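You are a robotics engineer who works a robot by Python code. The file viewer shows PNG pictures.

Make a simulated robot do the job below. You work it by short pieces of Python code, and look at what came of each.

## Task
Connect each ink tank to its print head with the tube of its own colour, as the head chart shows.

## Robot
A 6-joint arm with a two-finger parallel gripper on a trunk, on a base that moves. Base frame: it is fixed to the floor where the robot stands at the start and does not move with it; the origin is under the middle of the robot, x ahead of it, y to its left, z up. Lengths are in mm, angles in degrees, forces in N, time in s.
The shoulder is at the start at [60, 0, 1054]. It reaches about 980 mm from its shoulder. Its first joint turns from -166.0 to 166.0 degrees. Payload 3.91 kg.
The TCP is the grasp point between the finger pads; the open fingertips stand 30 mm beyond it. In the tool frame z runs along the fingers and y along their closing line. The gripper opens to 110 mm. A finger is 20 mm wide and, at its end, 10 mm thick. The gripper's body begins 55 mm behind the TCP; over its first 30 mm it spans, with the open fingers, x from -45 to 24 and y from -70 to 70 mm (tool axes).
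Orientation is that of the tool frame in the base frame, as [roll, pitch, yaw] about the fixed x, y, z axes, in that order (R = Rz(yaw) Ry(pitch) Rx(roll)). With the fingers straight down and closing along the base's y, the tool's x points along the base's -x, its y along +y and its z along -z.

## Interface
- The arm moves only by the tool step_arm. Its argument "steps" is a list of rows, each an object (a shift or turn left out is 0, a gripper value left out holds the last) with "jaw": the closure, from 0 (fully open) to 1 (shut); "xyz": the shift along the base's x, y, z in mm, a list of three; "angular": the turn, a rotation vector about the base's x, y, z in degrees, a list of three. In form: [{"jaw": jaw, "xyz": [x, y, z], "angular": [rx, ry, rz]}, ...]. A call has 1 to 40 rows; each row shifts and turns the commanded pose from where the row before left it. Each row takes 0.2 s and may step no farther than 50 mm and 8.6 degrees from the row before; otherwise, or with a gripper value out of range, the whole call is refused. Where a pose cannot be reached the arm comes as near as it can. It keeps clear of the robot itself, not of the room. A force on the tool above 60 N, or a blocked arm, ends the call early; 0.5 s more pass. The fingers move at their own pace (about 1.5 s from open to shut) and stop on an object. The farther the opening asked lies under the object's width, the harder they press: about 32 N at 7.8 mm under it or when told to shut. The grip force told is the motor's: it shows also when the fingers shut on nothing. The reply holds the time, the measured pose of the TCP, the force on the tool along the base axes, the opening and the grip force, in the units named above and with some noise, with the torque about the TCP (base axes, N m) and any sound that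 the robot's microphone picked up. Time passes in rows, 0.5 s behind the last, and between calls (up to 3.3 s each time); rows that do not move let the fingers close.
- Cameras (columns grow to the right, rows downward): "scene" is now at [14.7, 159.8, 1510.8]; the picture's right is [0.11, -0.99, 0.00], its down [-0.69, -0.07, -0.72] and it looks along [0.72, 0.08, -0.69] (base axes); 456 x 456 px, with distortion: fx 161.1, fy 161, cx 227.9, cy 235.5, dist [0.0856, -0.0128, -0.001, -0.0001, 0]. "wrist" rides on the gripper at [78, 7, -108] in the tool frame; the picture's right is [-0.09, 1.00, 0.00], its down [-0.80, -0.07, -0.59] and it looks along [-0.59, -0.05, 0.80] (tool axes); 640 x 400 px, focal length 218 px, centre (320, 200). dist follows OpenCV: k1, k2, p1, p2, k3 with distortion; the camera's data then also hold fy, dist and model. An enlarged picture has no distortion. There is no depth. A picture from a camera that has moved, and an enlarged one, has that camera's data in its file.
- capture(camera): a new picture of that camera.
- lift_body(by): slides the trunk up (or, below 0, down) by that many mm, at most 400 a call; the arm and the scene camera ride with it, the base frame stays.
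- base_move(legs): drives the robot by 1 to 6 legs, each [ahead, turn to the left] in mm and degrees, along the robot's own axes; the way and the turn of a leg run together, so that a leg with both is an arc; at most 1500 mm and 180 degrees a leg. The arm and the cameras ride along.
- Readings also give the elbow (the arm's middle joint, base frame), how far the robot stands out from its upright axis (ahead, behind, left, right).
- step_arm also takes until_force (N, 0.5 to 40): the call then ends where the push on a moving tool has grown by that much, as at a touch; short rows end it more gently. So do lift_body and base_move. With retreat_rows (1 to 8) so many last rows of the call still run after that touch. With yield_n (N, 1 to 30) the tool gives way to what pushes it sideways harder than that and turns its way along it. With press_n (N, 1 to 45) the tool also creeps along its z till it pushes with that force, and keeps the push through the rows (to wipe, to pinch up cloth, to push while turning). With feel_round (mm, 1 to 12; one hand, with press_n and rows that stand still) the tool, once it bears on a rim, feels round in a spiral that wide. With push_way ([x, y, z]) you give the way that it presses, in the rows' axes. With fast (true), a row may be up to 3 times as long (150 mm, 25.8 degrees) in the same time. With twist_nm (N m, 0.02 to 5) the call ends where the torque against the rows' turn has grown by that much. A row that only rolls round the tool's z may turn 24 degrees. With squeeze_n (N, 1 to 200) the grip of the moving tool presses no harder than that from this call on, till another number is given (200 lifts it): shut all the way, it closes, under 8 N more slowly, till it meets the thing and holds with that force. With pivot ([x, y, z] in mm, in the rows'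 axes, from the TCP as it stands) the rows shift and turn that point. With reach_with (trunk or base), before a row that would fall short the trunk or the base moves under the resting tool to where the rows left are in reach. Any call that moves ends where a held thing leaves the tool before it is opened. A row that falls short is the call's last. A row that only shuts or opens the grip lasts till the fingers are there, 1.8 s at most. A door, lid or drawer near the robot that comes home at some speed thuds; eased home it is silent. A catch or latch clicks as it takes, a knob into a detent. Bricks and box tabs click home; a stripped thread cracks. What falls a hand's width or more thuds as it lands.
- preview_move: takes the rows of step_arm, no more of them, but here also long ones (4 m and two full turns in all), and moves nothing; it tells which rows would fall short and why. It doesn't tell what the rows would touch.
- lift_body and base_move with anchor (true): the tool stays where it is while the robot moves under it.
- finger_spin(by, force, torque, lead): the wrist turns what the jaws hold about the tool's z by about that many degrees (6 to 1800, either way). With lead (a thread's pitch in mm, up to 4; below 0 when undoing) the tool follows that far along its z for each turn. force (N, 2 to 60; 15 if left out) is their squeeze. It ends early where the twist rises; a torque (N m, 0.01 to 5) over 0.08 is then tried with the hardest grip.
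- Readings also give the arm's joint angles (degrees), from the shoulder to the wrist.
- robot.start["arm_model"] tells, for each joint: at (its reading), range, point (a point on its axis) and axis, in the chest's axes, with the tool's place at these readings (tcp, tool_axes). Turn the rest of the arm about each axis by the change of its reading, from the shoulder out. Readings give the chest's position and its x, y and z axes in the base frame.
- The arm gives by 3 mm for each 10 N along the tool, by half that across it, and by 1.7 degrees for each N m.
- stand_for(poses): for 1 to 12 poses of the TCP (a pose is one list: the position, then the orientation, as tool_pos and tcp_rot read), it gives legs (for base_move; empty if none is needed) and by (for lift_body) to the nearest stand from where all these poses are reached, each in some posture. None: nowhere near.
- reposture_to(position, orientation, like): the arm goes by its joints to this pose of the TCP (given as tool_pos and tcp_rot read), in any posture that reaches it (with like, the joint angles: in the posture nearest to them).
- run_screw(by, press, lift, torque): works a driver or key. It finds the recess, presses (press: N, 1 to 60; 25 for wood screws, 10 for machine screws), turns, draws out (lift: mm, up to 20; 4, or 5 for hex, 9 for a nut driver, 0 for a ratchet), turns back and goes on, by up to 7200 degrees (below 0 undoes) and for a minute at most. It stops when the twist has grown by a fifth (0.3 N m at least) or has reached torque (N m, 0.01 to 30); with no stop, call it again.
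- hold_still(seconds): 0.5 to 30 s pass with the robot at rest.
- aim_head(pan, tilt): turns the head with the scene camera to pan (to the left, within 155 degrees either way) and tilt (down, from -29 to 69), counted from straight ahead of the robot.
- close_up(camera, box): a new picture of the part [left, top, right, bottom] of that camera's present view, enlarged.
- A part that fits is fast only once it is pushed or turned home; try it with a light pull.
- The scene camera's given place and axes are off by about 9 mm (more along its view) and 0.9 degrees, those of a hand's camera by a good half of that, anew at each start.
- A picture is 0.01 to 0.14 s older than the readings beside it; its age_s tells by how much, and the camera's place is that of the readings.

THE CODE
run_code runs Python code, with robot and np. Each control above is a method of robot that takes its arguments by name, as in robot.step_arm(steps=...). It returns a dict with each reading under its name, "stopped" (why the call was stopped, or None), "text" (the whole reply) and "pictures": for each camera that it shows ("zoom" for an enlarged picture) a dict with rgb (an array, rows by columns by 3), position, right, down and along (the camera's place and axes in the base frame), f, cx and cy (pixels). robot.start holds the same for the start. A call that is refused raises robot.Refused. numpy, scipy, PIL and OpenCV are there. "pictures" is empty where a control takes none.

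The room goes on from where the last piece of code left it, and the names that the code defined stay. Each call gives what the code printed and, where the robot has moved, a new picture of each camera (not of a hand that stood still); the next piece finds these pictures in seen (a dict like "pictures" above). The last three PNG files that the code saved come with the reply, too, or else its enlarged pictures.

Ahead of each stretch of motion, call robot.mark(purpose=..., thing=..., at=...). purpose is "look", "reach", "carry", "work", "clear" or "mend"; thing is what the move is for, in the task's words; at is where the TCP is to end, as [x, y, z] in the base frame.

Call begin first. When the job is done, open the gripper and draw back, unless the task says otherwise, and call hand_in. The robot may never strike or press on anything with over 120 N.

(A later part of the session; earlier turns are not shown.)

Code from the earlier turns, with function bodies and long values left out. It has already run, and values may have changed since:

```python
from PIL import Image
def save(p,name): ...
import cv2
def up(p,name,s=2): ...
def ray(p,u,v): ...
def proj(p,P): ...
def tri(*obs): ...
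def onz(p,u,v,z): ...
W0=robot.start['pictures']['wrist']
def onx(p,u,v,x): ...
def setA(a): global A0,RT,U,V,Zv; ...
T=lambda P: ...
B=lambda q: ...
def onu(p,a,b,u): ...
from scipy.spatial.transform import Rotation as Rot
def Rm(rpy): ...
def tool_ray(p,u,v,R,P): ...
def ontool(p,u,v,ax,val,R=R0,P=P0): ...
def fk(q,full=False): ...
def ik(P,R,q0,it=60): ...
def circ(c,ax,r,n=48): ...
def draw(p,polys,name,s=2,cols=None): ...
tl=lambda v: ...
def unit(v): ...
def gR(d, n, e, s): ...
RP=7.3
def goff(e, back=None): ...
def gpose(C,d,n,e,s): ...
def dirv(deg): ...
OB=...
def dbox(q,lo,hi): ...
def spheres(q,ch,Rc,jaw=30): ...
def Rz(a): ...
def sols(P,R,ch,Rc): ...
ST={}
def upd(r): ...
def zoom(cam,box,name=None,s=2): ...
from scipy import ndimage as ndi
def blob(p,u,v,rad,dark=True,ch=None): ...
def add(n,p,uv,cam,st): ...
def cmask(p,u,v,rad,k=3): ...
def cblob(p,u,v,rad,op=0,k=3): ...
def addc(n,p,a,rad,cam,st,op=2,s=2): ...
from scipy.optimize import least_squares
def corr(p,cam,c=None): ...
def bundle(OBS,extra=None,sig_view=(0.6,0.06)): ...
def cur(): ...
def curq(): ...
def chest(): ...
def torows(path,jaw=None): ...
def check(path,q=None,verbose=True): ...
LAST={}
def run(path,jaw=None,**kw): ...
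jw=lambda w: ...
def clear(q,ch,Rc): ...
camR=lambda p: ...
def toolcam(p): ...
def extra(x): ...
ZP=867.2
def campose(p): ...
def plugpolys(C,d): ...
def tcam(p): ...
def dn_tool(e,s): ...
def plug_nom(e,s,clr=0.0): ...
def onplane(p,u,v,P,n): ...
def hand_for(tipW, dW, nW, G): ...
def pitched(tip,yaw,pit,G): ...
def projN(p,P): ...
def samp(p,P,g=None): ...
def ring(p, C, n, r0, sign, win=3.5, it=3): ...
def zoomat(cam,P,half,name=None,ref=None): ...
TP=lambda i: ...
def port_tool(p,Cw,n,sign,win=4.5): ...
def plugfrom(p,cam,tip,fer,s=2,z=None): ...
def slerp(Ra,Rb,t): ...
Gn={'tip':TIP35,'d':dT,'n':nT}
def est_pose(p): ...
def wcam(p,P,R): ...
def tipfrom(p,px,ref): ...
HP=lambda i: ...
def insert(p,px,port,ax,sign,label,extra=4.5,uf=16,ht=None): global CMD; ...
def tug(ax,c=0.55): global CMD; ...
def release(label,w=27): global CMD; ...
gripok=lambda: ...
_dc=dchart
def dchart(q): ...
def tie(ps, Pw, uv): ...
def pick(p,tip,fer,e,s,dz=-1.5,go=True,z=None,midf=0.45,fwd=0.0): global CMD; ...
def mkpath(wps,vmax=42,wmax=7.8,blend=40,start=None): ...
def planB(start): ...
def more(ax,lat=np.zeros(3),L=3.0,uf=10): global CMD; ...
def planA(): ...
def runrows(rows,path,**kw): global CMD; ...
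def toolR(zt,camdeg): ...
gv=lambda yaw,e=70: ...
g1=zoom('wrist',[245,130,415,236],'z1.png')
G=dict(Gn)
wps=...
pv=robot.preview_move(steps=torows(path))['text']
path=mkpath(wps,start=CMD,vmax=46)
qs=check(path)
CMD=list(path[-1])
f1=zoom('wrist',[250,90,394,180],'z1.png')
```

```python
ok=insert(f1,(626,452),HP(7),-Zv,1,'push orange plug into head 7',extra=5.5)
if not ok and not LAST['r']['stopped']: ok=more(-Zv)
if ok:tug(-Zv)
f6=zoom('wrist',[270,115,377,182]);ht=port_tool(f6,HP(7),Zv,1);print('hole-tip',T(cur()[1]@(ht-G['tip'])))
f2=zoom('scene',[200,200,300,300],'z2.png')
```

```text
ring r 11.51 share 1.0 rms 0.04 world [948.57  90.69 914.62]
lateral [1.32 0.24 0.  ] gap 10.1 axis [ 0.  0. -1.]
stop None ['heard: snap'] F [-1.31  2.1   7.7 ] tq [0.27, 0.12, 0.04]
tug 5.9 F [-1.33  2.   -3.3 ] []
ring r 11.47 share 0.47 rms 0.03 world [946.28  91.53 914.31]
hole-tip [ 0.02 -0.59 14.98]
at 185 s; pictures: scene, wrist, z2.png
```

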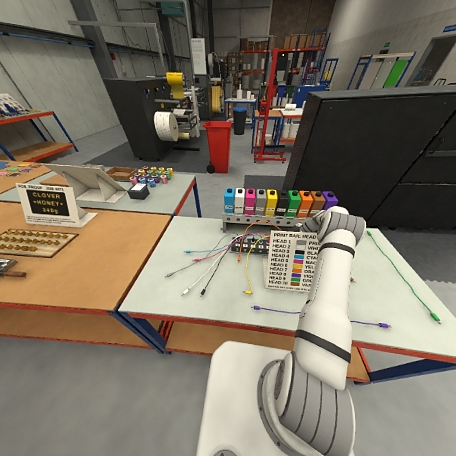

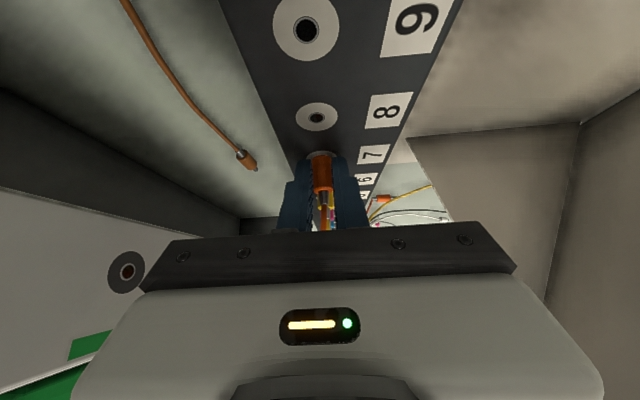

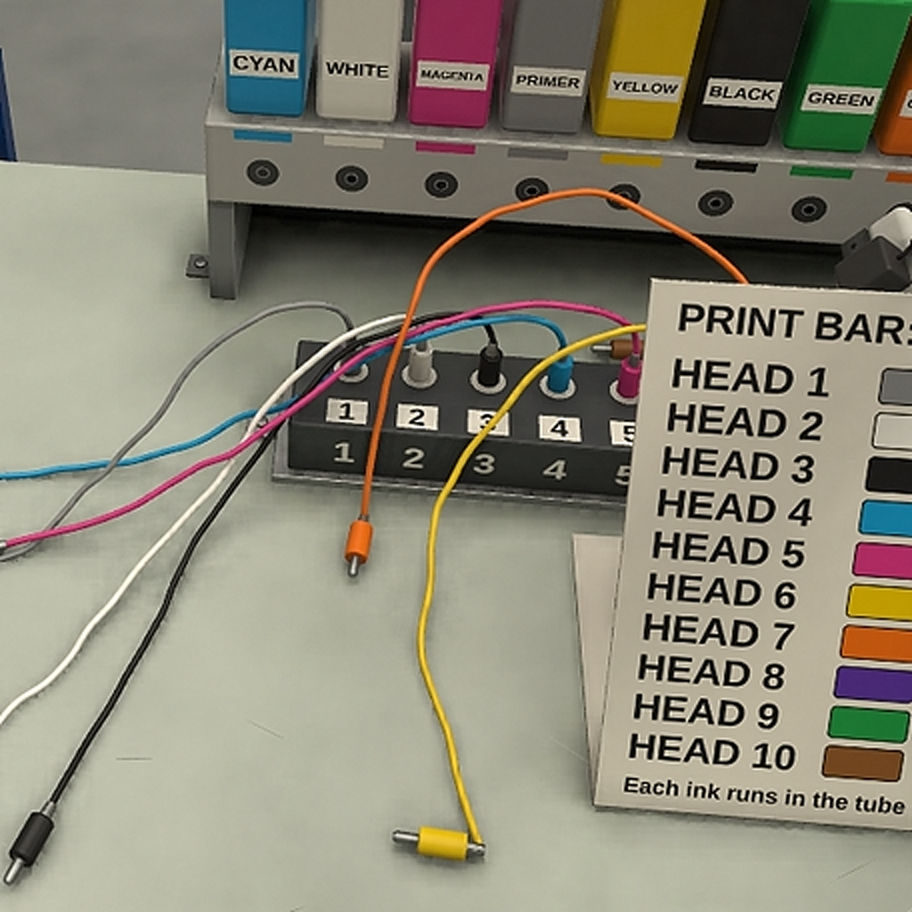

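```python
k1=zoom('wrist',[350,170,446,230],'z1.png');k2=zoom('scene',[222,236,258,272],'z2.png')
```

```text
at 185 s; pictures: z1.png, z2.png
```

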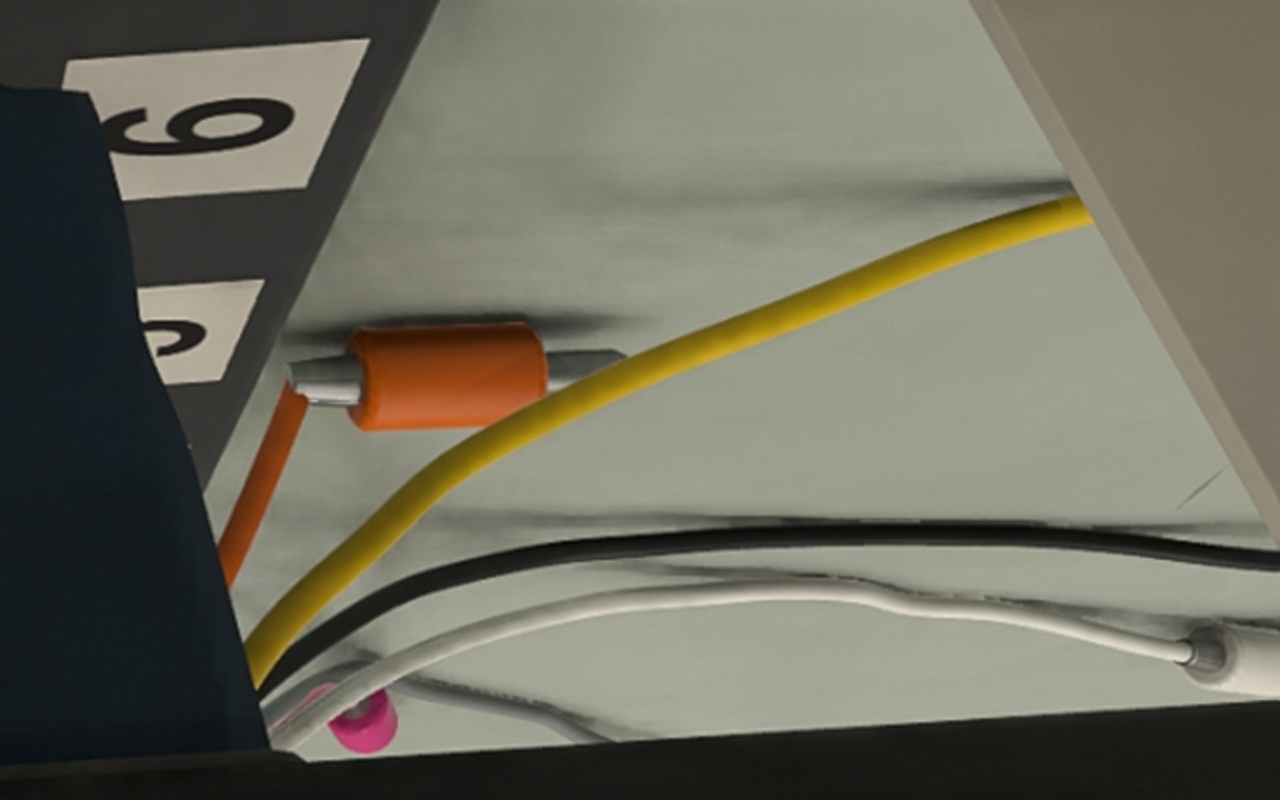

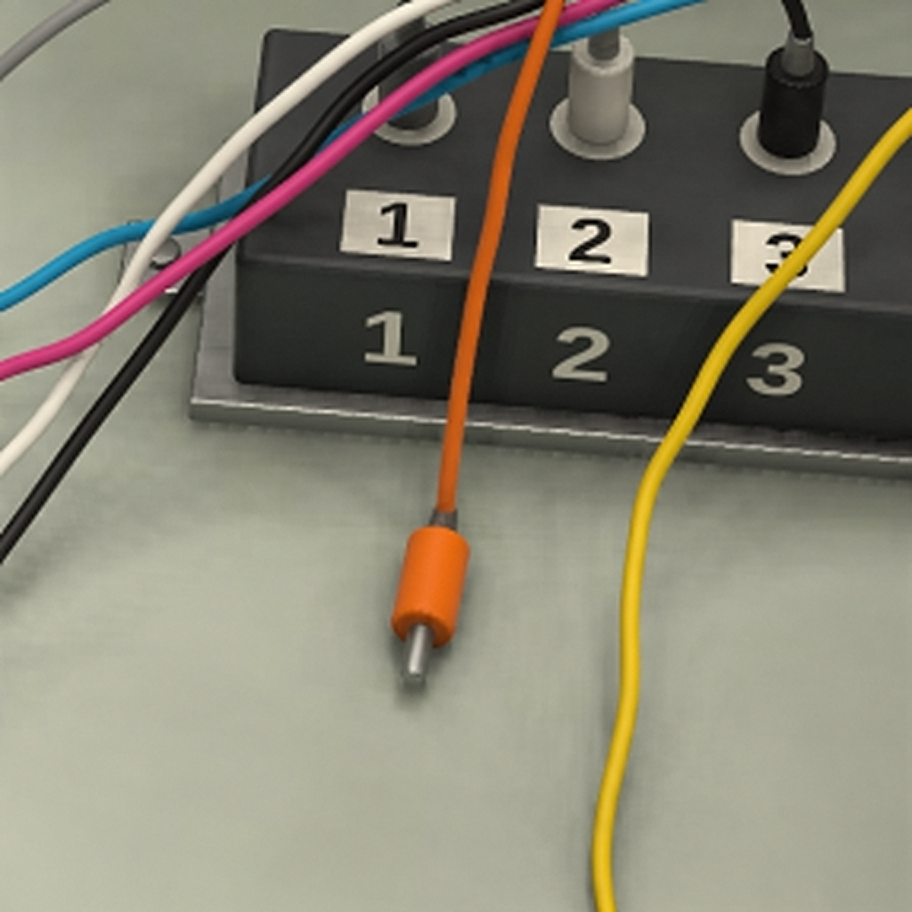

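```python
Co,ao=plugfrom(k2,'s',(413,684),(445,513))
print(T(tri((corr(k2,'s'),431/2,587/2),(corr(k1,'w'),450/2,377/2))[0]))
def upose(C,yaw,e,s,clr=1.0):
    er=np.radians(e);d=dirv(yaw);return np.array(C)-d*30*np.cos(er)+Zv*(-RP+clr+30*np.sin(er)+10*abs(np.cos(er))),gR(d,Zv,e,s)
Pg,Rg=upose(Co,ao,105,-1)
print([s_.round() for s_ in sols(Pg,Rg,*chest())])
def planA():
    P,R=CMD
    return mkpath([(P-R[:,2]*20+[0,0,35],R),(B([945,60,1130]),R),(B([890,180,1230]),gR(dirv(-160),Zv,90,1)),(B([820,340,1150]),gR(dirv(105),Zv,90,1)),(B([805,360,1050]),slerp(gR(dirv(105),Zv,90,1),Rg,0.9)),(Pg+[0,0,50],Rg)],start=CMD)
pa=planA();qs=check(pa);print(qs[::3].round());print([clear(q,*chest())['chart'][0] for q in qs])
```

```text
plug [837.65 350.8  867.2 ] dir 175.1 len 50.4
[838.49 350.62 866.74]
[array([ -19.,   49.,  106.,  -28.,   13., -130.]), array([-19.,  49., 106., 152., -13.,  50.])]
rows 44 ikerr 172.5 qmin [ -20.   27.   57.  -20.   17. -126.] qmax [ 20.  66. 110.  35.  84. 172.] qend [-19.  43. 107. -20.  17. 172.] maxstep [ 2.  5.  5.  4.  4. 11.] {'chart': (29, 'fore', 0), 'rack': (51, 'body', 0), 'bar': (24, 'finger', 0), 'table': (62, 'finger', 44)}
[[  19.   66.   59.   35.   72. -126.]
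 [  20.   60.   59.   33.   78. -123.]
 [  19.   50.   60.   31.   82. -113.]
 [  15.   40.   72.   24.   71.  -87.]
 [   8.   33.   77.   13.   67.  -56.]
 [   2.   31.   76.    1.   73.  -24.]
 [  -3.   29.   81.    0.   70.    3.]
 [  -7.   28.   86.    0.   67.   30.]
 [ -11.   27.   90.    0.   63.   57.]
 [ -15.   27.   93.    0.   60.   85.]
 [ -16.   27.   97.    2.   53.  108.]
 [ -16.   27.  102.    2.   45.  131.]
 [ -17.   27.  106.    0.   37.  157.]
 [ -19.   28.  109.   -5.   30.  172.]
 [ -19.   37.  109.  -15.   21.  172.]]
[29, 36, 48, 52, 57, 64, 75, 75, 74, 74, 76, 79, 84, 89, 95, 100, 98, 91, 84, 74, 65, 59, 57, 60, 67, 78, 91, 105, 114, 111, 106, 100, 96, 94, 94, 90, 86, 84, 85, 87, 89, 89, 89, 87, 87]
at 185 s; pictures: none, as the robot has not moved
```

```python
def planA():
    P,R=CMD
    return mkpath([(P-R[:,2]*20+[0,0,35],R),(B([945,70,1130]),R),(B([890,230,1200]),gR(dirv(115),Zv,90,-1)),(B([815,345,1120]),gR(dirv(165),Zv,100,-1)),(Pg+[0,0,110],Rg),(Pg+[0,0,45],Rg)],start=CMD)
pa=planA();qs=check(pa);print(qs[::3].round());print([clear(q,*chest())['chart'][0] for q in qs]);q2=check([pa[-1],(Pg,Rg)],qs[-1])
Cd=B([755,378,ZP]);Pd,Rd=upose(Cd,158,105,-1,2.0);Pr,Rr=gpose(Cd,dirv(158),Zv,60,-1)
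q3=check(mkpath([(Pd,Rd),(Pr,Rr)],start=(Pg,Rg)),q2[-1]);print(q3.round())
```

```text
rows 23 ikerr 0.0 qmin [ -19.   26.   58.  -21.   17. -144.] qmax [  20.   66.  108.   35.   83. -114.] qend [ -19.   43.  107.  -21.   17. -138.] maxstep [5. 4. 5. 6. 7. 5.] {'chart': (29, 'fore', 0), 'rack': (51, 'body', 0), 'bar': (24, 'finger', 0), 'table': (61, 'finger', 23)}
[[  19.   66.   59.   35.   72. -126.]
 [  20.   60.   59.   33.   78. -123.]
 [  17.   49.   61.   29.   82. -118.]
 [   5.   37.   73.   13.   73. -116.]
 [  -6.   30.   82.   -1.   66. -117.]
 [ -13.   27.   94.   -5.   54. -131.]
 [ -18.   27.  104.   -8.   41. -142.]
 [ -19.   38.  108.  -16.   21. -142.]]
[29, 36, 48, 52, 56, 64, 75, 69, 64, 63, 66, 66, 59, 52, 52, 60, 73, 88, 86, 77, 78, 80, 81, 82]
rows 1 ikerr 0.0 qmin [ -19.   43.  106.  -28.   13. -138.] qmax [ -19.   49.  107.  -21.   17. -130.] qend [ -19.   49.  106.  -28.   13. -130.] maxstep [0. 5. 1. 7. 4. 7.] {'chart': (82, 'body', 0), 'rack': (152, 'cam', 1), 'bar': (47, 'finger', 1), 'table': (16, 'finger', 1)}
rows 10 ikerr 0.0 qmin [ -25.   45.   89.  -45.   12. -158.] qmax [-14.  58. 115.  20.  60. -93.] qend [ -14.   58.   89.   20.   60. -158.] maxstep [ 3.  3.  5. 22.  9. 23.] {'chart': (70, 'fore', 10), 'rack': (145, 'cam', 10), 'bar': (13, 'cam', 10), 'table': (15, 'finger', 8)}
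[[ -19.   49.  106.  -28.   13. -130.]
 [ -20.   48.  108.  -32.   12. -123.]
 [ -23.   47.  112.  -43.   13. -103.]
 [ -25.   45.  115.  -45.   14.  -93.]
 [ -25.   45.  114.  -23.   16. -112.]
 [ -22.   47.  110.   -2.   23. -135.]
 [ -20.   48.  105.    8.   32. -146.]
 [ -18.   51.  100.   14.   41. -152.]
 [ -16.   54.   95.   17.   50. -156.]
 [ -15.   57.   90.   19.   58. -158.]
 [ -14.   58.   89.   20.   60. -158.]]
at 185 s; pictures: none, as the robot has not moved
```

```python
Pg,Rg=upose(Co,ao,96,-1)
def planA():
    P,R=CMD
    return mkpath([(P-R[:,2]*20+[0,0,35],R),(B([945,70,1140]),R),(B([890,230,1210]),gR(dirv(115),Zv,88,-1)),(B([810,345,1130]),gR(dirv(165),Zv,96,-1)),(Pg+[0,0,110]-U*25,Rg),(Pg+[0,0,45],Rg)],start=CMD)
release('orange plug in head 7')
path=planA();check(path);robot.mark(purpose='reach',thing='orange tube, tank end',at=Pg.tolist());r=run(path);CMD=list(path[-1])
g1=zoom('wrist',[235,115,415,228],'z1.png')
```

```text
rows 24 ikerr 0.0 qmin [ -18.   26.   58.   -5.   28. -154.] qmax [  20.   66.  105.   35.   84. -114.] qend [ -17.   46.  100.   -5.   28. -154.] maxstep [4. 5. 4. 6. 5. 5.] {'chart': (28, 'fore', 0), 'rack': (52, 'body', 0), 'bar': (23, 'finger', 0), 'table': (60, 'finger', 24)}
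t 191.2 stop None err [-0.65 -0.79  1.22] 0.33 F [-0.34 -0.65 -0.6 ] w 27.1 q [ -17.   45.  100.   -5.   29. -154.] chest z 1173.9
at 191 s; pictures: scene, wrist, z1.png
```

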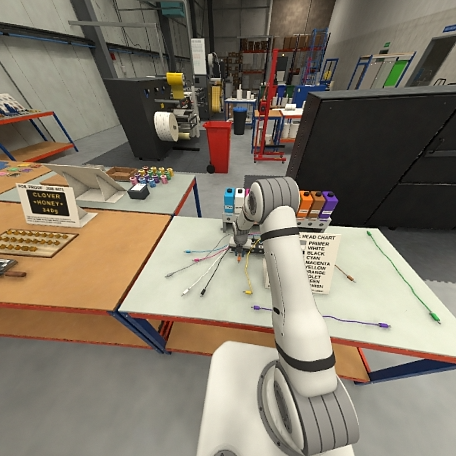

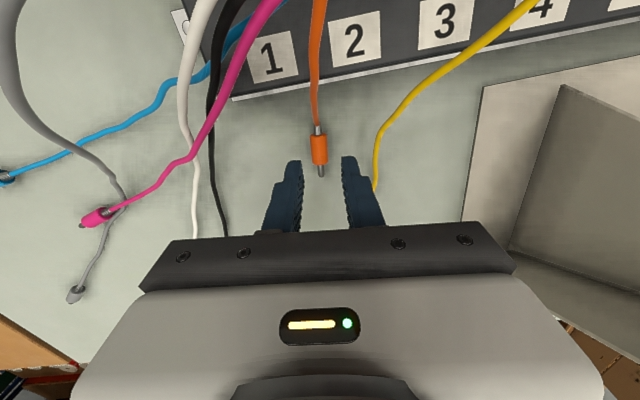

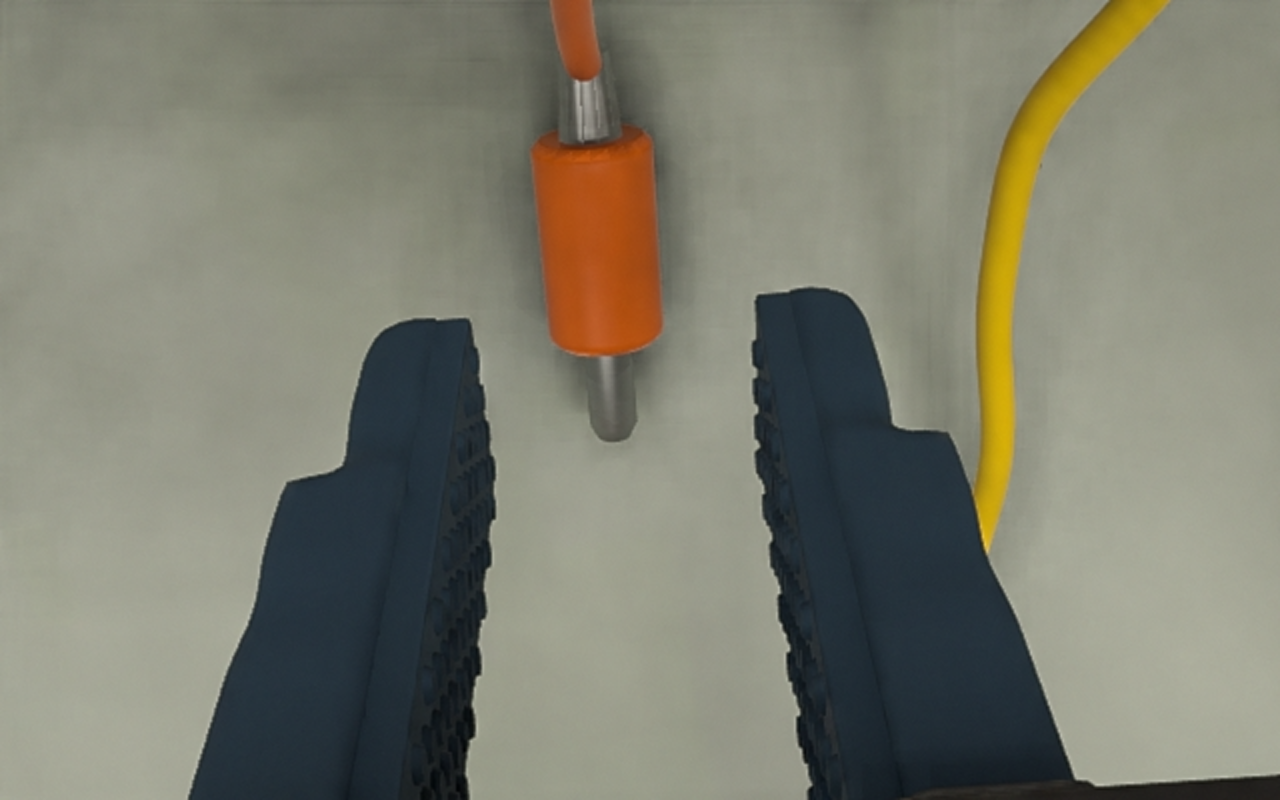

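```python
P,R=est_pose(g1);C,a=plugfrom(wcam(g1,P,R),'w',(613,440),(585,66))
Pg,Rg=upose(C,a,96,-1,1.2)
path=mkpath([(Pg+[0,0,20],Rg),(Pg,Rg)],vmax=16,blend=10,start=(P,R));r=run(path);CMD=[Pg,Rg]
assert not r['stopped'] and np.linalg.norm(ST['force'])<8
r=upd(robot.step_arm(steps=[{'jaw':1.0}]));print('grip',ST['gripper_width'],ST['gripper_force'],'F',T(ST['force']));assert gripok()
Cd=B([745,385,ZP]);ad=158;Pd,Rd=upose(Cd,ad,96,-1,1.5);Pr,Rr=gpose(Cd,dirv(ad),Zv,60,-1)
robot.mark(purpose='carry',thing='orange tank plug, clear of the bar',at=Pd.tolist())
path=mkpath([(Pg*0.85+Pd*0.15+[0,0,7],slerp(Rg,Rd,.15)),(Pg*0.15+Pd*0.85+[0,0,7],slerp(Rg,Rd,.85)),(Pd,Rd)],vmax=28,blend=14,start=CMD);check(path);r=run(path);CMD=list(path[-1])
robot.mark(purpose='reach',thing='orange tube, tank end, slanted grip',at=Pr.tolist())
upd(robot.step_arm(steps=[{'jaw':jw(27)}]))
path=mkpath([(CMD[0]+[0,0,4],CMD[1],6),(Pr+[0,0,7],Rr)],start=CMD,blend=15);check(path);r=run(path);CMD=list(path[-1])
g1=zoom('wrist',[245,120,405,220],'z1.png')
f2=zoom('scene',[150,190,290,330],'z2.png')
```

```text
plug [839.04 351.42 867.2 ] dir 174.1 len 48.3
t 192.5 stop None err [ 0.76 -0.2  -0.68] 0.68 F [-0.55  0.32 -0.2 ] w 27.1 q [ -17.   51.   99.   -5.   24. -153.] chest z 1173.9
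grip 13.6 31.6 F [-0.8   0.57  0.  ]
rows 5 ikerr 0.0 qmin [ -25.   45.   99.  -15.   17. -152.] qmax [ -17.   51.  114.   -6.   25. -120.] qend [ -25.   45.  114.  -15.   17. -120.] maxstep [2. 2. 4. 3. 2. 9.] {'chart': (79, 'body', 0), 'rack': (126, 'cam', 0), 'bar': (41, 'finger', 0), 'table': (15, 'finger', 0)}
t 194.7 stop None err [ 0.77 -0.23  0.02] 0.59 F [0.53 0.1  0.2 ] w 13.6 q [ -25.   45.  114.  -14.   17. -120.] chest z 1173.9
rows 7 ikerr 0.0 qmin [ -25.   45.   91.  -15.   17. -158.] qmax [ -15.   56.  114.   20.   60. -120.] qend [ -15.   56.   91.   20.   60. -158.] maxstep [ 2.  3.  5. 13.  9. 14.] {'chart': (79, 'fore', 7), 'rack': (155, 'cam', 7), 'bar': (22, 'cam', 7), 'table': (15, 'finger', 0)}
t 197.3 stop None err [-0.31 -0.54  0.72] 0.53 F [-0.57  0.22  0.2 ] w 26.7 q [ -15.   56.   91.   20.   59. -158.] chest z 1173.9
at 197 s; pictures: scene, wrist, z1.png, z2.png
```

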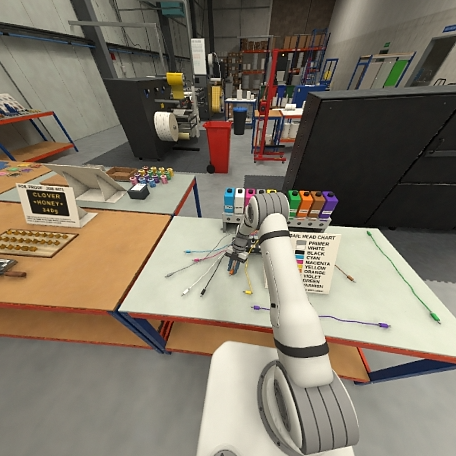

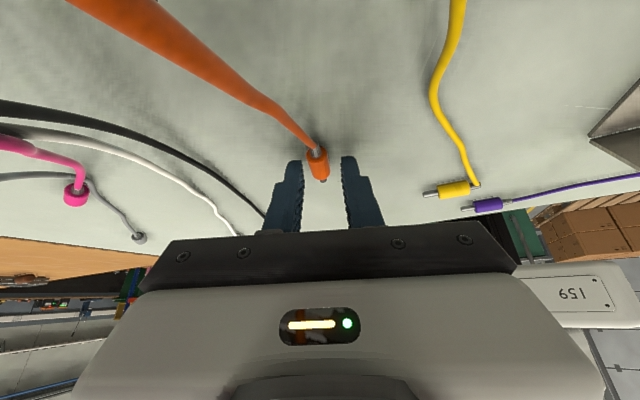

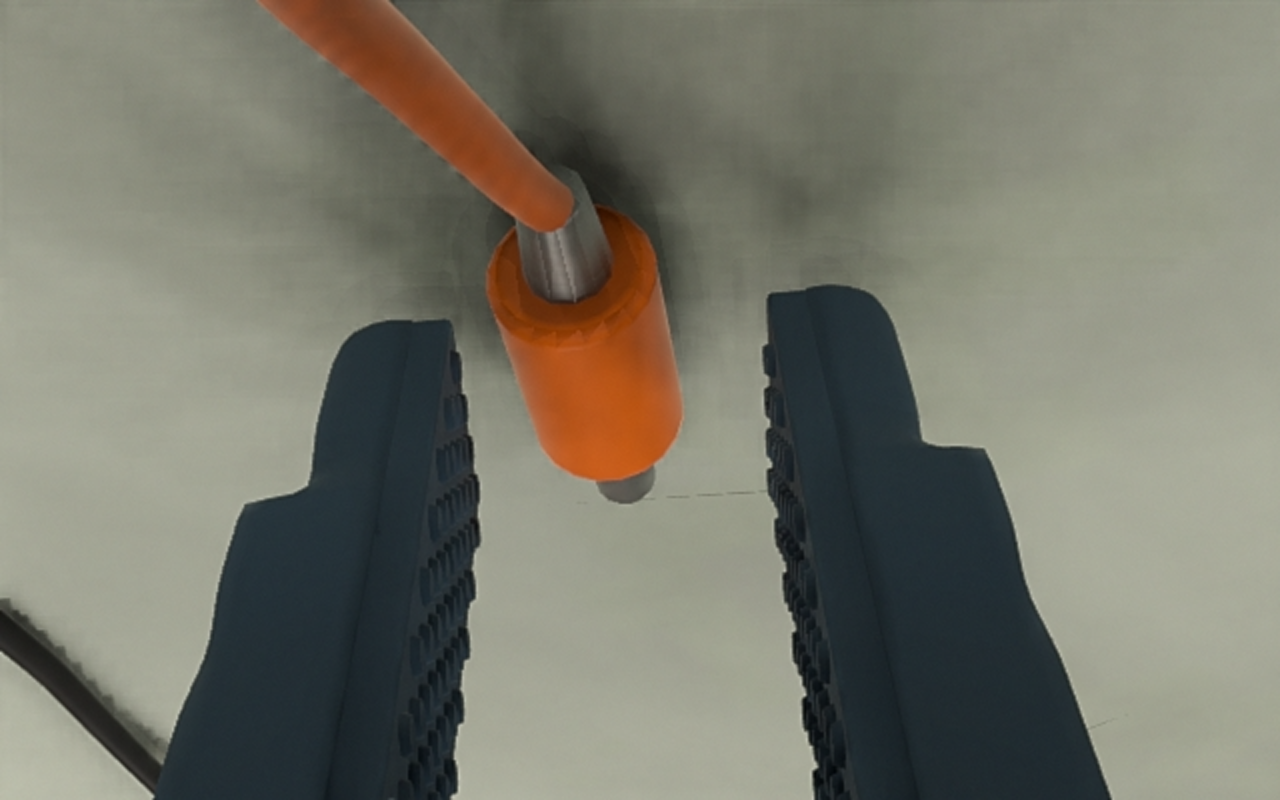

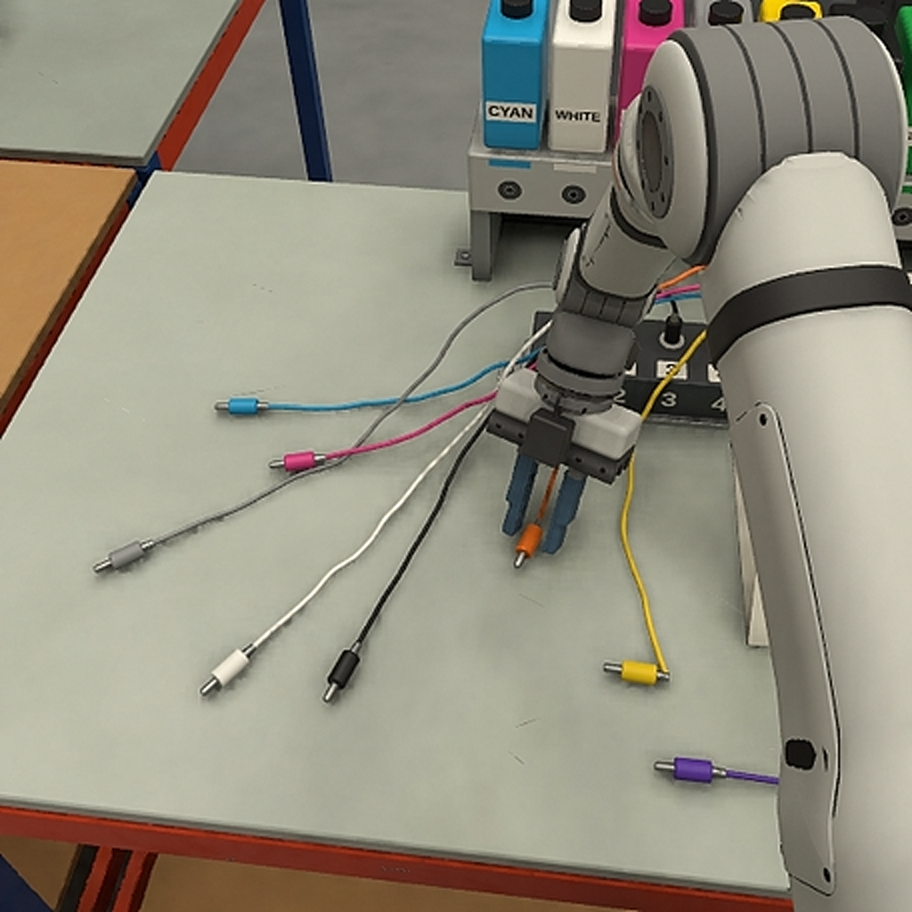

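```python
from scipy.spatial import ConvexHull
def circN(c,ax,r,n=60):
    a=unit(np.cross(ax,[0.31,0.52,0.79]));b=np.cross(ax,a);t=np.linspace(0,2*np.pi,n,endpoint=False)[:,None];return c+r*(a*np.cos(t)+b*np.sin(t))
BODY=[(-13,6.5),(-12.2,7.3),(12.2,7.3),(13,6.5)];PIN=[(13,3.17),(25.0,3.17),(27,2.2)]
def hull(p,C,d,prof):
    q=projN(p,np.concatenate([circN(C+d*s_,d,r_) for s_,r_ in prof]));h=ConvexHull(q);return q[h.vertices],h.equations
def sdist(eq,pts): return (pts@eq[:,:2].T+eq[:,2]).max(1)
def resample(v,n):
    v=np.r_[v,v[:1]];L=np.r_[0,np.cumsum(np.linalg.norm(np.diff(v,axis=0),axis=1))];t=np.linspace(0,L[-1],n,endpoint=False)
    f=lambda t:np.c_[np.interp(t%L[-1],L,v[:,0]),np.interp(t%L[-1],L,v[:,1])];tg=f(t+1)-f(t-1);tg/=np.linalg.norm(tg,axis=1)[:,None];return f(t),np.c_[tg[:,1],-tg[:,0]]
def fitplug(p,pose,x0,name=None,wins=(8,5,3,2),prior=None,s=2):
    lab=cv2.GaussianBlur(cv2.cvtColor(p['rgb'],cv2.COLOR_RGB2LAB).astype(np.float32),(0,0),0.8);x=np.array(x0,float)
    get=lambda uv:np.stack([ndi.map_coordinates(lab[...,c],[uv[...,1]-.5,uv[...,0]-.5],order=1,mode='nearest') for c in range(3)],-1)
    for w in wins:
        C,d=pose(x);E=[];vb,eb=hull(p,C,d,BODY);vp,ep=hull(p,C,d,PIN)
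        for v,n,other in ((vb,90,None),(vp,40,eb)):
            pt,nr=resample(v,n)
            if other is not None:k=sdist(other,pt)>2.5;pt,nr=pt[k],nr[k]
            if len(pt)==0:E.append(np.zeros((0,2)));continue
            ts=np.arange(-w,w+.01,.25);I=get(pt[:,None,:]+nr[:,None,:]*ts[None,:,None])
            g=np.linalg.norm(np.gradient(I,axis=1)*[0.6,1,1],axis=2)*np.exp(-(ts/(1.5*w))**2);j=g.argmax(1);k=(g.max(1)>0.35)&(j>0)&(j<len(ts)-1)
            E.append((pt+nr*ts[j][:,None])[k])
        def f(x):
            C,d=pose(x);r=np.r_[sdist(hull(p,C,d,BODY)[1],E[0]),sdist(hull(p,C,d,PIN)[1],E[1]) if len(E[1]) else []]
            return np.r_[r,prior(x)] if prior else r
        sol=least_squares(f,x,loss='cauchy',f_scale=max(0.5,w/4),diff_step=None,x_scale=1.0,jac='3-point');x=sol.x
    C,d=pose(x);r=f(x);inl=np.mean(np.abs(r)<0.8)
    if name:
        im=cv2.resize(p['rgb'],None,fx=s,fy=s,interpolation=cv2.INTER_CUBIC).copy()
        for prof in (BODY,PIN):cv2.polylines(im,[np.round(hull(p,C,d,prof)[0]*s*16).astype(np.int32)],True,(0,255,0),1,cv2.LINE_AA,4)
        Image.fromarray(im).save(name)
    return x,inl
def tablefit(p,C0,a0,name='z1.png',wins=(9,6,3,2)):
    P,R=est_pose(p);pc=corr(wcam(p,P,R),'w');c0=T(C0)
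    x,inl=fitplug(pc,lambda x:(B([c0[0]+x[0],c0[1]+x[1],ZP]),dirv(a0+x[2])),[0,0,0],name,wins)
    C=B([c0[0]+x[0],c0[1]+x[1],ZP]);print('fit',T(C),round(a0+x[2],1),'inliers',round(inl,2));return C,a0+x[2]
def guess(p,rear,front):
    P,R=est_pose(p);pc=corr(wcam(p,P,R),'w');a=onz(pc,rear[0]/2,rear[1]/2,ZP);b=onz(pc,front[0]/2,front[1]/2,ZP);d=unit(b-a);return a+d*13,np.degrees(np.arctan2(d@V,d@U))
C,a=guess(g1,(572,275),(627,485));print(T(C),a)
C,a=tablefit(g1,C,a)
```

```text
[744.76 386.76 867.2 ] 161.790118892787
fit [746.19 386.29 867.2 ] 161.9 inliers 0.98
at 197 s; pictures: z1.png
```

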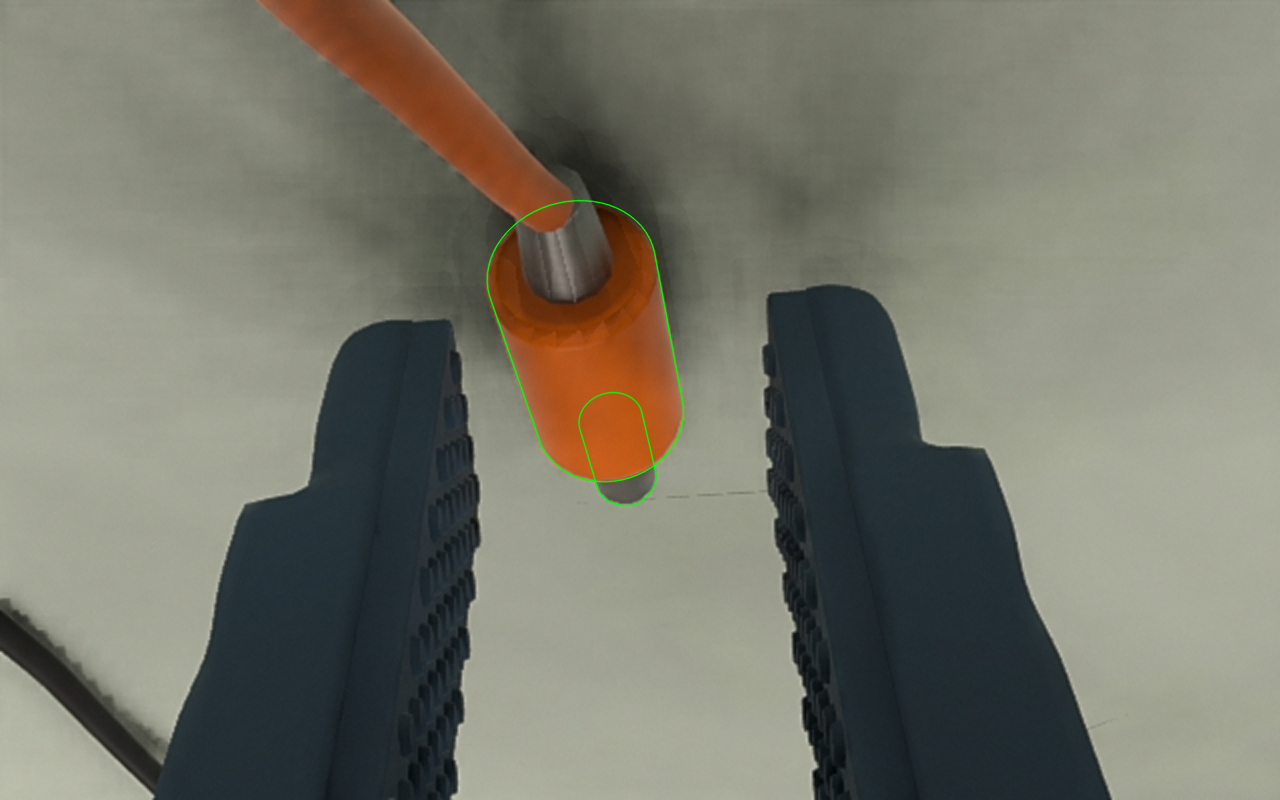

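```python
def grasp(p,C,a,e,s,dz=-1.2,midf=0.45,side=None):
    global CMD
    P,R=est_pose(p);Pg,Rg=gpose(C if side is None else C+side,dirv(a),Zv,e,s);Pg=Pg+[0,0,dz]
    print('delta',T(Pg-P),np.degrees(Rot.from_matrix(Rg@R.T).as_rotvec()))
    path=mkpath([(Pg+[0,0,midf*(P-Pg)[2]],Rg),(Pg,Rg)],vmax=16,blend=10,start=(P,R));check(path)
    r=run(path);CMD=[Pg,Rg];F=ST['force'][2]
    if r['stopped'] or np.linalg.norm(ST['force'])>12:print('NOT CLOSED',r['text']);return
    if F>5: upd(robot.step_arm(steps=[{'xyz':[0,0,0.8],'jaw':1.0},{'jaw':1.0}]));CMD[0]=CMD[0]+[0,0,0.8]
    elif F<0.8: upd(robot.step_arm(steps=[{'xyz':[0,0,-0.6],'jaw':1.0},{'jaw':1.0}]));CMD[0]=CMD[0]+[0,0,-0.6]
    else: upd(robot.step_arm(steps=[{'jaw':1.0}]))
    print('grip',ST['gripper_width'],ST['gripper_force'],'F',T(ST['force']))
grasp(g1,C,a,60,-1);assert gripok()
C60,d60,n60=plug_nom(60,-1,-0.3);y60=np.cross(n60,d60)
def handfit(p,C0,d0,n0,name='z1.png',sig=(30,30,30,30,3),x0=None,wins=(9,6,3,2)):
    y0=np.cross(n0,d0)
    def pose(x):
        d=unit(d0+n0*np.tan(np.radians(x[3]))+y0*np.tan(np.radians(x[4])));return C0+d0*x[0]+n0*x[1]+y0*x[2],d
    x,inl=fitplug(tcam(p),pose,np.zeros(5) if x0 is None else x0,name,wins,prior=lambda x:x/np.array(sig));C,d=pose(x);print('in hand: along,up,side,pitch,yaw',x,'inliers',round(inl,2));return C,d,x
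e1=zoom('wrist',[270,130,377,197]);Ch,dh,xh=handfit(e1,C60,d60,n60)
e2=zoom('scene',[218,255,248,285],'z2.png')
```

```text
delta [ 1.82  2.67 -8.37] [-0.4   0.34  3.82]
rows 2 ikerr 0.0 qmin [ -16.   56.   89.   18.   59. -160.] qmax [ -15.   58.   91.   20.   60. -158.] qend [ -16.   58.   89.   18.   60. -160.] maxstep [1. 1. 1. 1. 1. 1.] {'chart': (78, 'fore', 0), 'rack': (150, 'cam', 2), 'bar': (13, 'cam', 2), 'table': (14, 'finger', 2)}
t 197.9 stop None err [-0.23 -0.36  0.22] 0.21 F [-0.13  1.35  2.4 ] w 26.7 q [ -16.   58.   89.   19.   60. -160.] chest z 1174.0
grip 13.1 32.2 F [ 0.07 -2.16  2.7 ]
in hand: along,up,side,pitch,yaw [ 1.56 -1.    0.23 -0.26  0.54] inliers 0.75
at 199 s; pictures: scene, wrist, z1.png, z2.png
```

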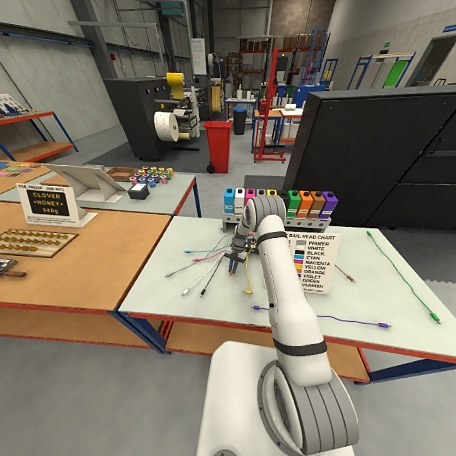

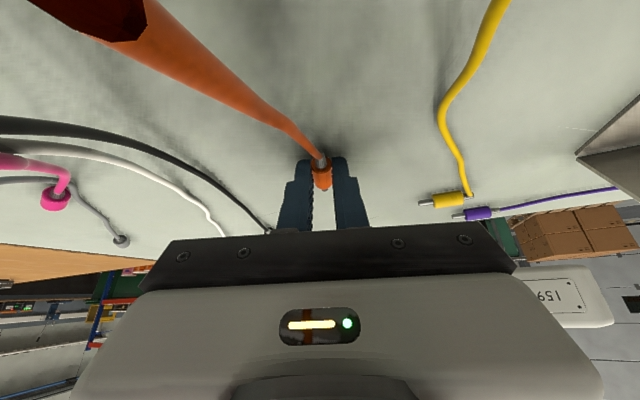

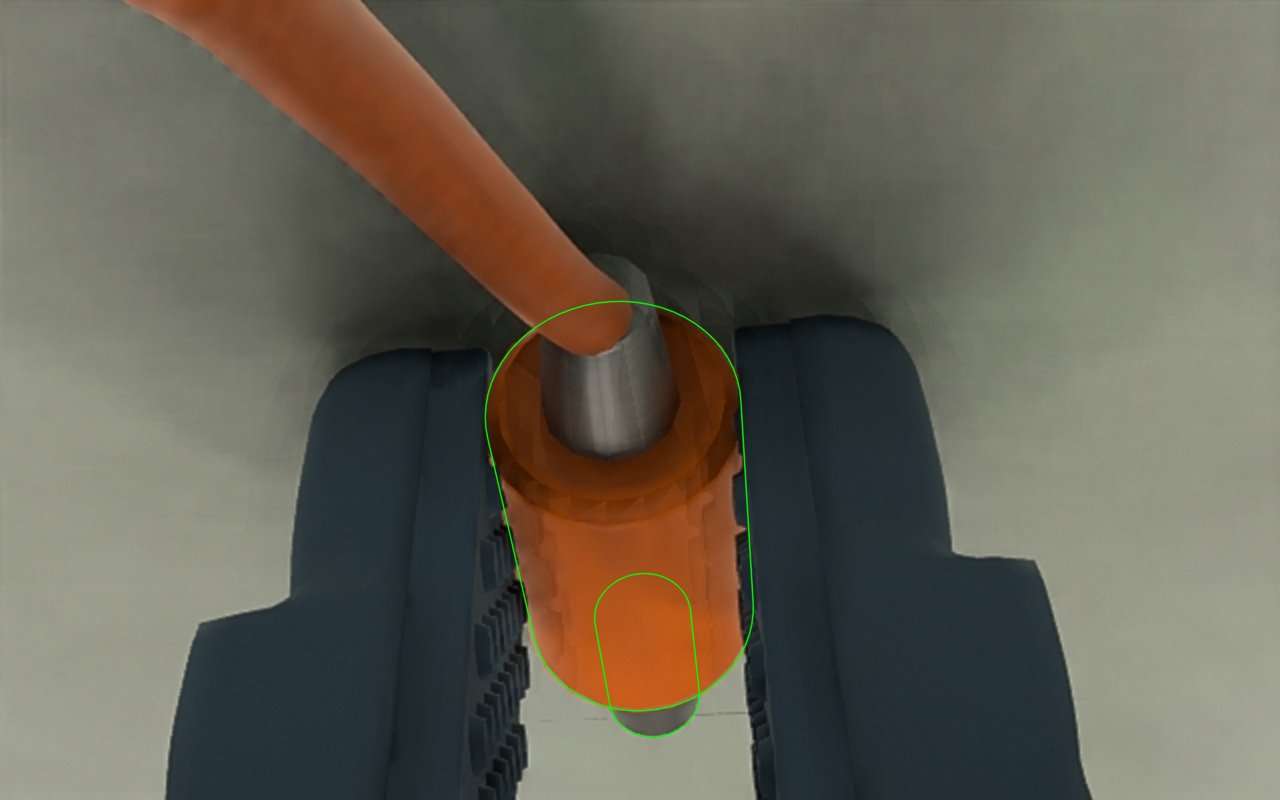

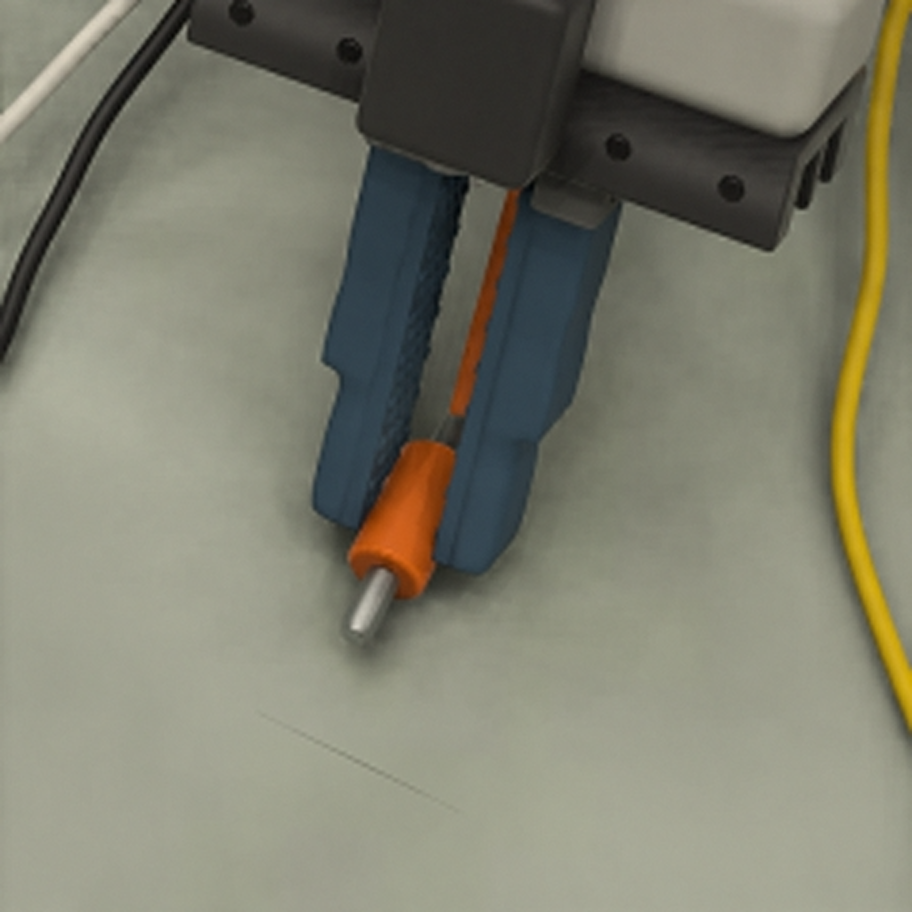

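```python
TP=lambda i:B([1060.2,439.0-62*(i-1),987.3])
G={'tip':Ch+27*dh,'d':dh,'n':n60};G60=dict(G)
def totank(i,via):
    t=T(TP(i));return [pitched(*v,0,G) for v in via]+[(*pitched(t+[-42,0,8],0,0,G),36),(*pitched(t+[-11,0,0],0,0,G),22)]
wps=totank(8,[([715,398,960],160),([800,380,1060],110),([930,250,1075],50),([1000,90,1040],8)])
path=mkpath(wps,start=CMD);qs=check(path);print(qs[::3].round());print([clear(q,*chest())['chart'] for q in qs])
```

```text
rows 28 ikerr 0.0 qmin [ -16.   33.   78.   18.   20. -160.] qmax [ 17.  58.  99.  42.  67. -34.] qend [ 16.  51.  78.  22.  23. -34.] maxstep [ 2.  4.  4.  4.  4. 10.] {'chart': (-26, 'cam', 24), 'rack': (38, 'finger', 28), 'bar': (13, 'cam', 0), 'table': (14, 'finger', 0)}
[[ -16.   58.   89.   18.   60. -160.]
 [ -15.   48.   92.   19.   66. -156.]
 [ -11.   42.   94.   26.   66. -143.]
 [  -6.   37.   96.   32.   63. -128.]
 [  -1.   34.   97.   38.   56. -115.]
 [   3.   33.   99.   41.   46. -101.]
 [   6.   33.   98.   42.   37.  -84.]
 [  10.   36.   96.   38.   26.  -64.]
 [  14.   42.   90.   27.   21.  -42.]
 [  17.   50.   80.   22.   22.  -35.]]
[(85, 'fore'), (86, 'fore'), (89, 'fore'), (91, 'body'), (79, 'cam'), (60, 'cam'), (42, 'cam'), (26, 'cam'), (13, 'cam'), (3, 'cam'), (1, 'cam'), (0, 'cam'), (-1, 'cam'), (0, 'cam'), (3, 'cam'), (6, 'cam'), (10, 'cam'), (12, 'cam'), (12, 'cam'), (7, 'cam'), (2, 'cam'), (-5, 'cam'), (-13, 'cam'), (-24, 'cam'), (-26, 'cam'), (-21, 'cam'), (-9, 'cam'), (5, 'cam'), (10, 'cam')]
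at 199 s; pictures: none, as the robot has not moved
```

```python
import os,glob
fs=sorted(glob.glob('*wrist*'));print(len(fs),fs[-14:])
im=Image.open(fs[-1]);print(im.info)
```

```text
0 []
Traceback (most recent call last):
  File "code85", line 4, in <module>
    im=Image.open(fs[-1]);print(im.info)
                  ~~^^^^
IndexError: list index out of range
at 199 s; pictures: none, as the robot has not moved
```

```python
Wf={k:v for k,v in W0.items() if k!='rgb'}
def wat(P,R): return corr(wcam(Wf,P,R),'w')
Pq,Rq=upose(Co,ao,96,-1);c=wat(Pq+[0,0,45],Rq)
print('left strut',T(onz(c,562,85,862)),T(onz(c,510,250,862)),'foot',T(onz(c,484,86,862)))
Pq,Rq=gpose(B([648.5,-167.1,ZP]),dirv(156.9),Zv,35,1);c=wat(Pq+[0,0,-1],Rq)
print('right view',T(onz(c,538,170,862)),T(onz(c,640,290,862)))
c=wat(*hand_for(HP(6)+[0,0,10],-Zv,dirv(-90),Gn));a_=onz(c,417,88,862);print('from head 6',T(a_),T(onz(c,623,67,862)),'top',T(onplane(c,582,340,a_,V)))
```

```text
left strut [857.65 158.18 862.  ] [681.79 152.34 862.  ] foot [867.29 217.47 862.  ]
right view [714.37 -30.15 862.  ] [798.98 -35.08 862.  ]
from head 6 [855.12 156.9  862.  ] [676.62 155.24 862.  ] top [ 793.84  156.9  1068.5 ]
at 199 s; pictures: none, as the robot has not moved
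```

```python
def dchart(q):
    c=OB['chart'];a=np.array([860.,0,861]);w=np.array([794.-860,0,1068-861]);L=np.linalg.norm(w);w=w/L
    t=np.clip((q-a)@w,0,L);p=a+t[:,None]*w;p[:,1]=np.clip(q[:,1],-35,159);return np.minimum(_dc(q),np.linalg.norm(q-p,axis=1))
def totank(i,via):
    t=T(TP(i));return [pitched(*v,0,G) for v in via]+[(*pitched(t+[-28,0,6],0,0,G),36),(*pitched(t+[-11,0,0],0,0,G),16)]
wps=totank(8,[([715,398,960],160),([810,430,1050],105),([965,330,1060],40),([1022,150,1035],8)])
path=mkpath(wps,start=CMD);qs=check(path);print([clear(q,*chest())['chart'][0] for q in qs]);print([clear(q,*chest())['rack'][0] for q in qs]);print(robot.preview_move(steps=torows(path))['text'])
```

```text
rows 29 ikerr 0.0 qmin [ -16.   35.   78.   18.   20. -160.] qmax [ 16.  58.  97.  43.  67. -33.] qend [ 16.  51.  78.  22.  23. -34.] maxstep [3. 4. 3. 5. 4. 9.] {'chart': (-19, 'cam', 21), 'rack': (38, 'finger', 29), 'bar': (13, 'cam', 0), 'table': (14, 'finger', 0)}
[85, 86, 89, 92, 89, 84, 71, 56, 43, 31, 22, 13, 3, -5, -8, -9, -8, -6, -5, -8, -14, -19, -17, -8, -1, 7, 14, 24, 34, 39]
[150, 150, 152, 155, 157, 160, 166, 170, 176, 178, 174, 169, 163, 154, 145, 137, 130, 123, 115, 104, 95, 86, 77, 68, 62, 59, 57, 51, 42, 38]
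every row is in reach
at 199 s; pictures: scene, wrist
```

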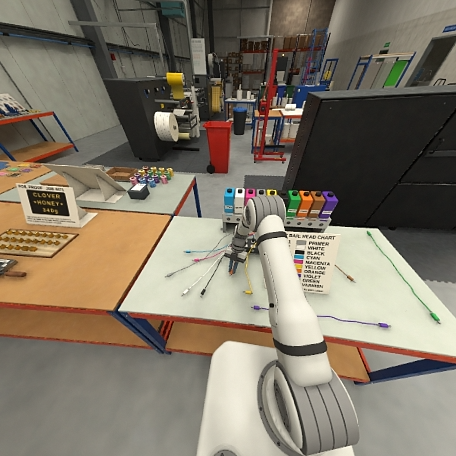

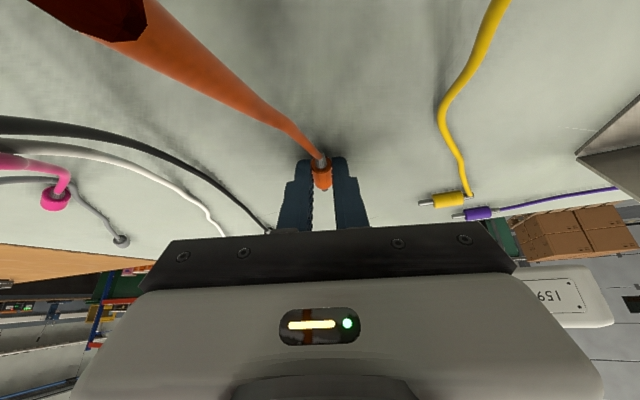

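```python
def totank(i,via):
    t=T(TP(i));return [pitched(*v,G) for v in via]+[(*pitched(t+[-25,12,32],0,15,G),40),(*pitched(t+[-16,0,4],0,2,G),18),(*pitched(t+[-11,0,0],0,0,G),10)]
def show(qs):
    cl=[clear(q,*chest()) for q in qs]
    for k in('chart','rack'):print(k,[c[k][0] for c in cl])
wps=totank(8,[([718,397,940],160,3),([790,420,1030],115,22),([940,380,1045],50,28),([1020,250,1035],5,22),([1034,130,1025],0,18)])
path=mkpath(wps,start=CMD);qs=check(path);show(qs);print(qs[::3].round());print(robot.preview_move(steps=torows(path))['text'])
```

```text
rows 33 ikerr 0.0 qmin [ -18.   34.   68.   -0.   23. -160.] qmax [16. 58. 98. 22. 61. -1.] qend [ 16.  51.  78.  22.  23. -34.] maxstep [3. 4. 5. 6. 9. 9.] {'chart': (24, 'cam', 30), 'rack': (36, 'body', 26), 'bar': (13, 'cam', 0), 'table': (14, 'finger', 0)}
chart [85, 87, 91, 93, 94, 83, 71, 63, 63, 67, 68, 66, 66, 67, 70, 74, 80, 85, 84, 77, 69, 64, 60, 58, 51, 48, 46, 43, 39, 33, 24, 28, 36, 39]
rack [150, 151, 154, 157, 164, 173, 178, 185, 193, 196, 186, 173, 162, 148, 135, 122, 110, 99, 90, 81, 71, 61, 52, 44, 39, 37, 36, 36, 37, 40, 45, 42, 39, 38]
[[ -16.   58.   89.   18.   60. -160.]
 [ -16.   48.   94.   18.   61. -154.]
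 [ -17.   40.   97.   17.   55. -132.]
 [ -18.   34.   97.   12.   51. -105.]
 [ -17.   36.   91.    8.   52.  -81.]
 [ -16.   40.   83.    4.   55.  -56.]
 [ -14.   45.   74.    1.   59.  -33.]
 [  -9.   47.   71.    1.   57.  -15.]
 [  -3.   49.   68.   -0.   54.   -1.]
 [   7.   50.   68.    2.   49.   -9.]
 [  15.   51.   71.    8.   39.  -21.]
 [  16.   51.   78.   22.   23.  -34.]]
every row is in reach
at 199 s; pictures: scene, wrist
```

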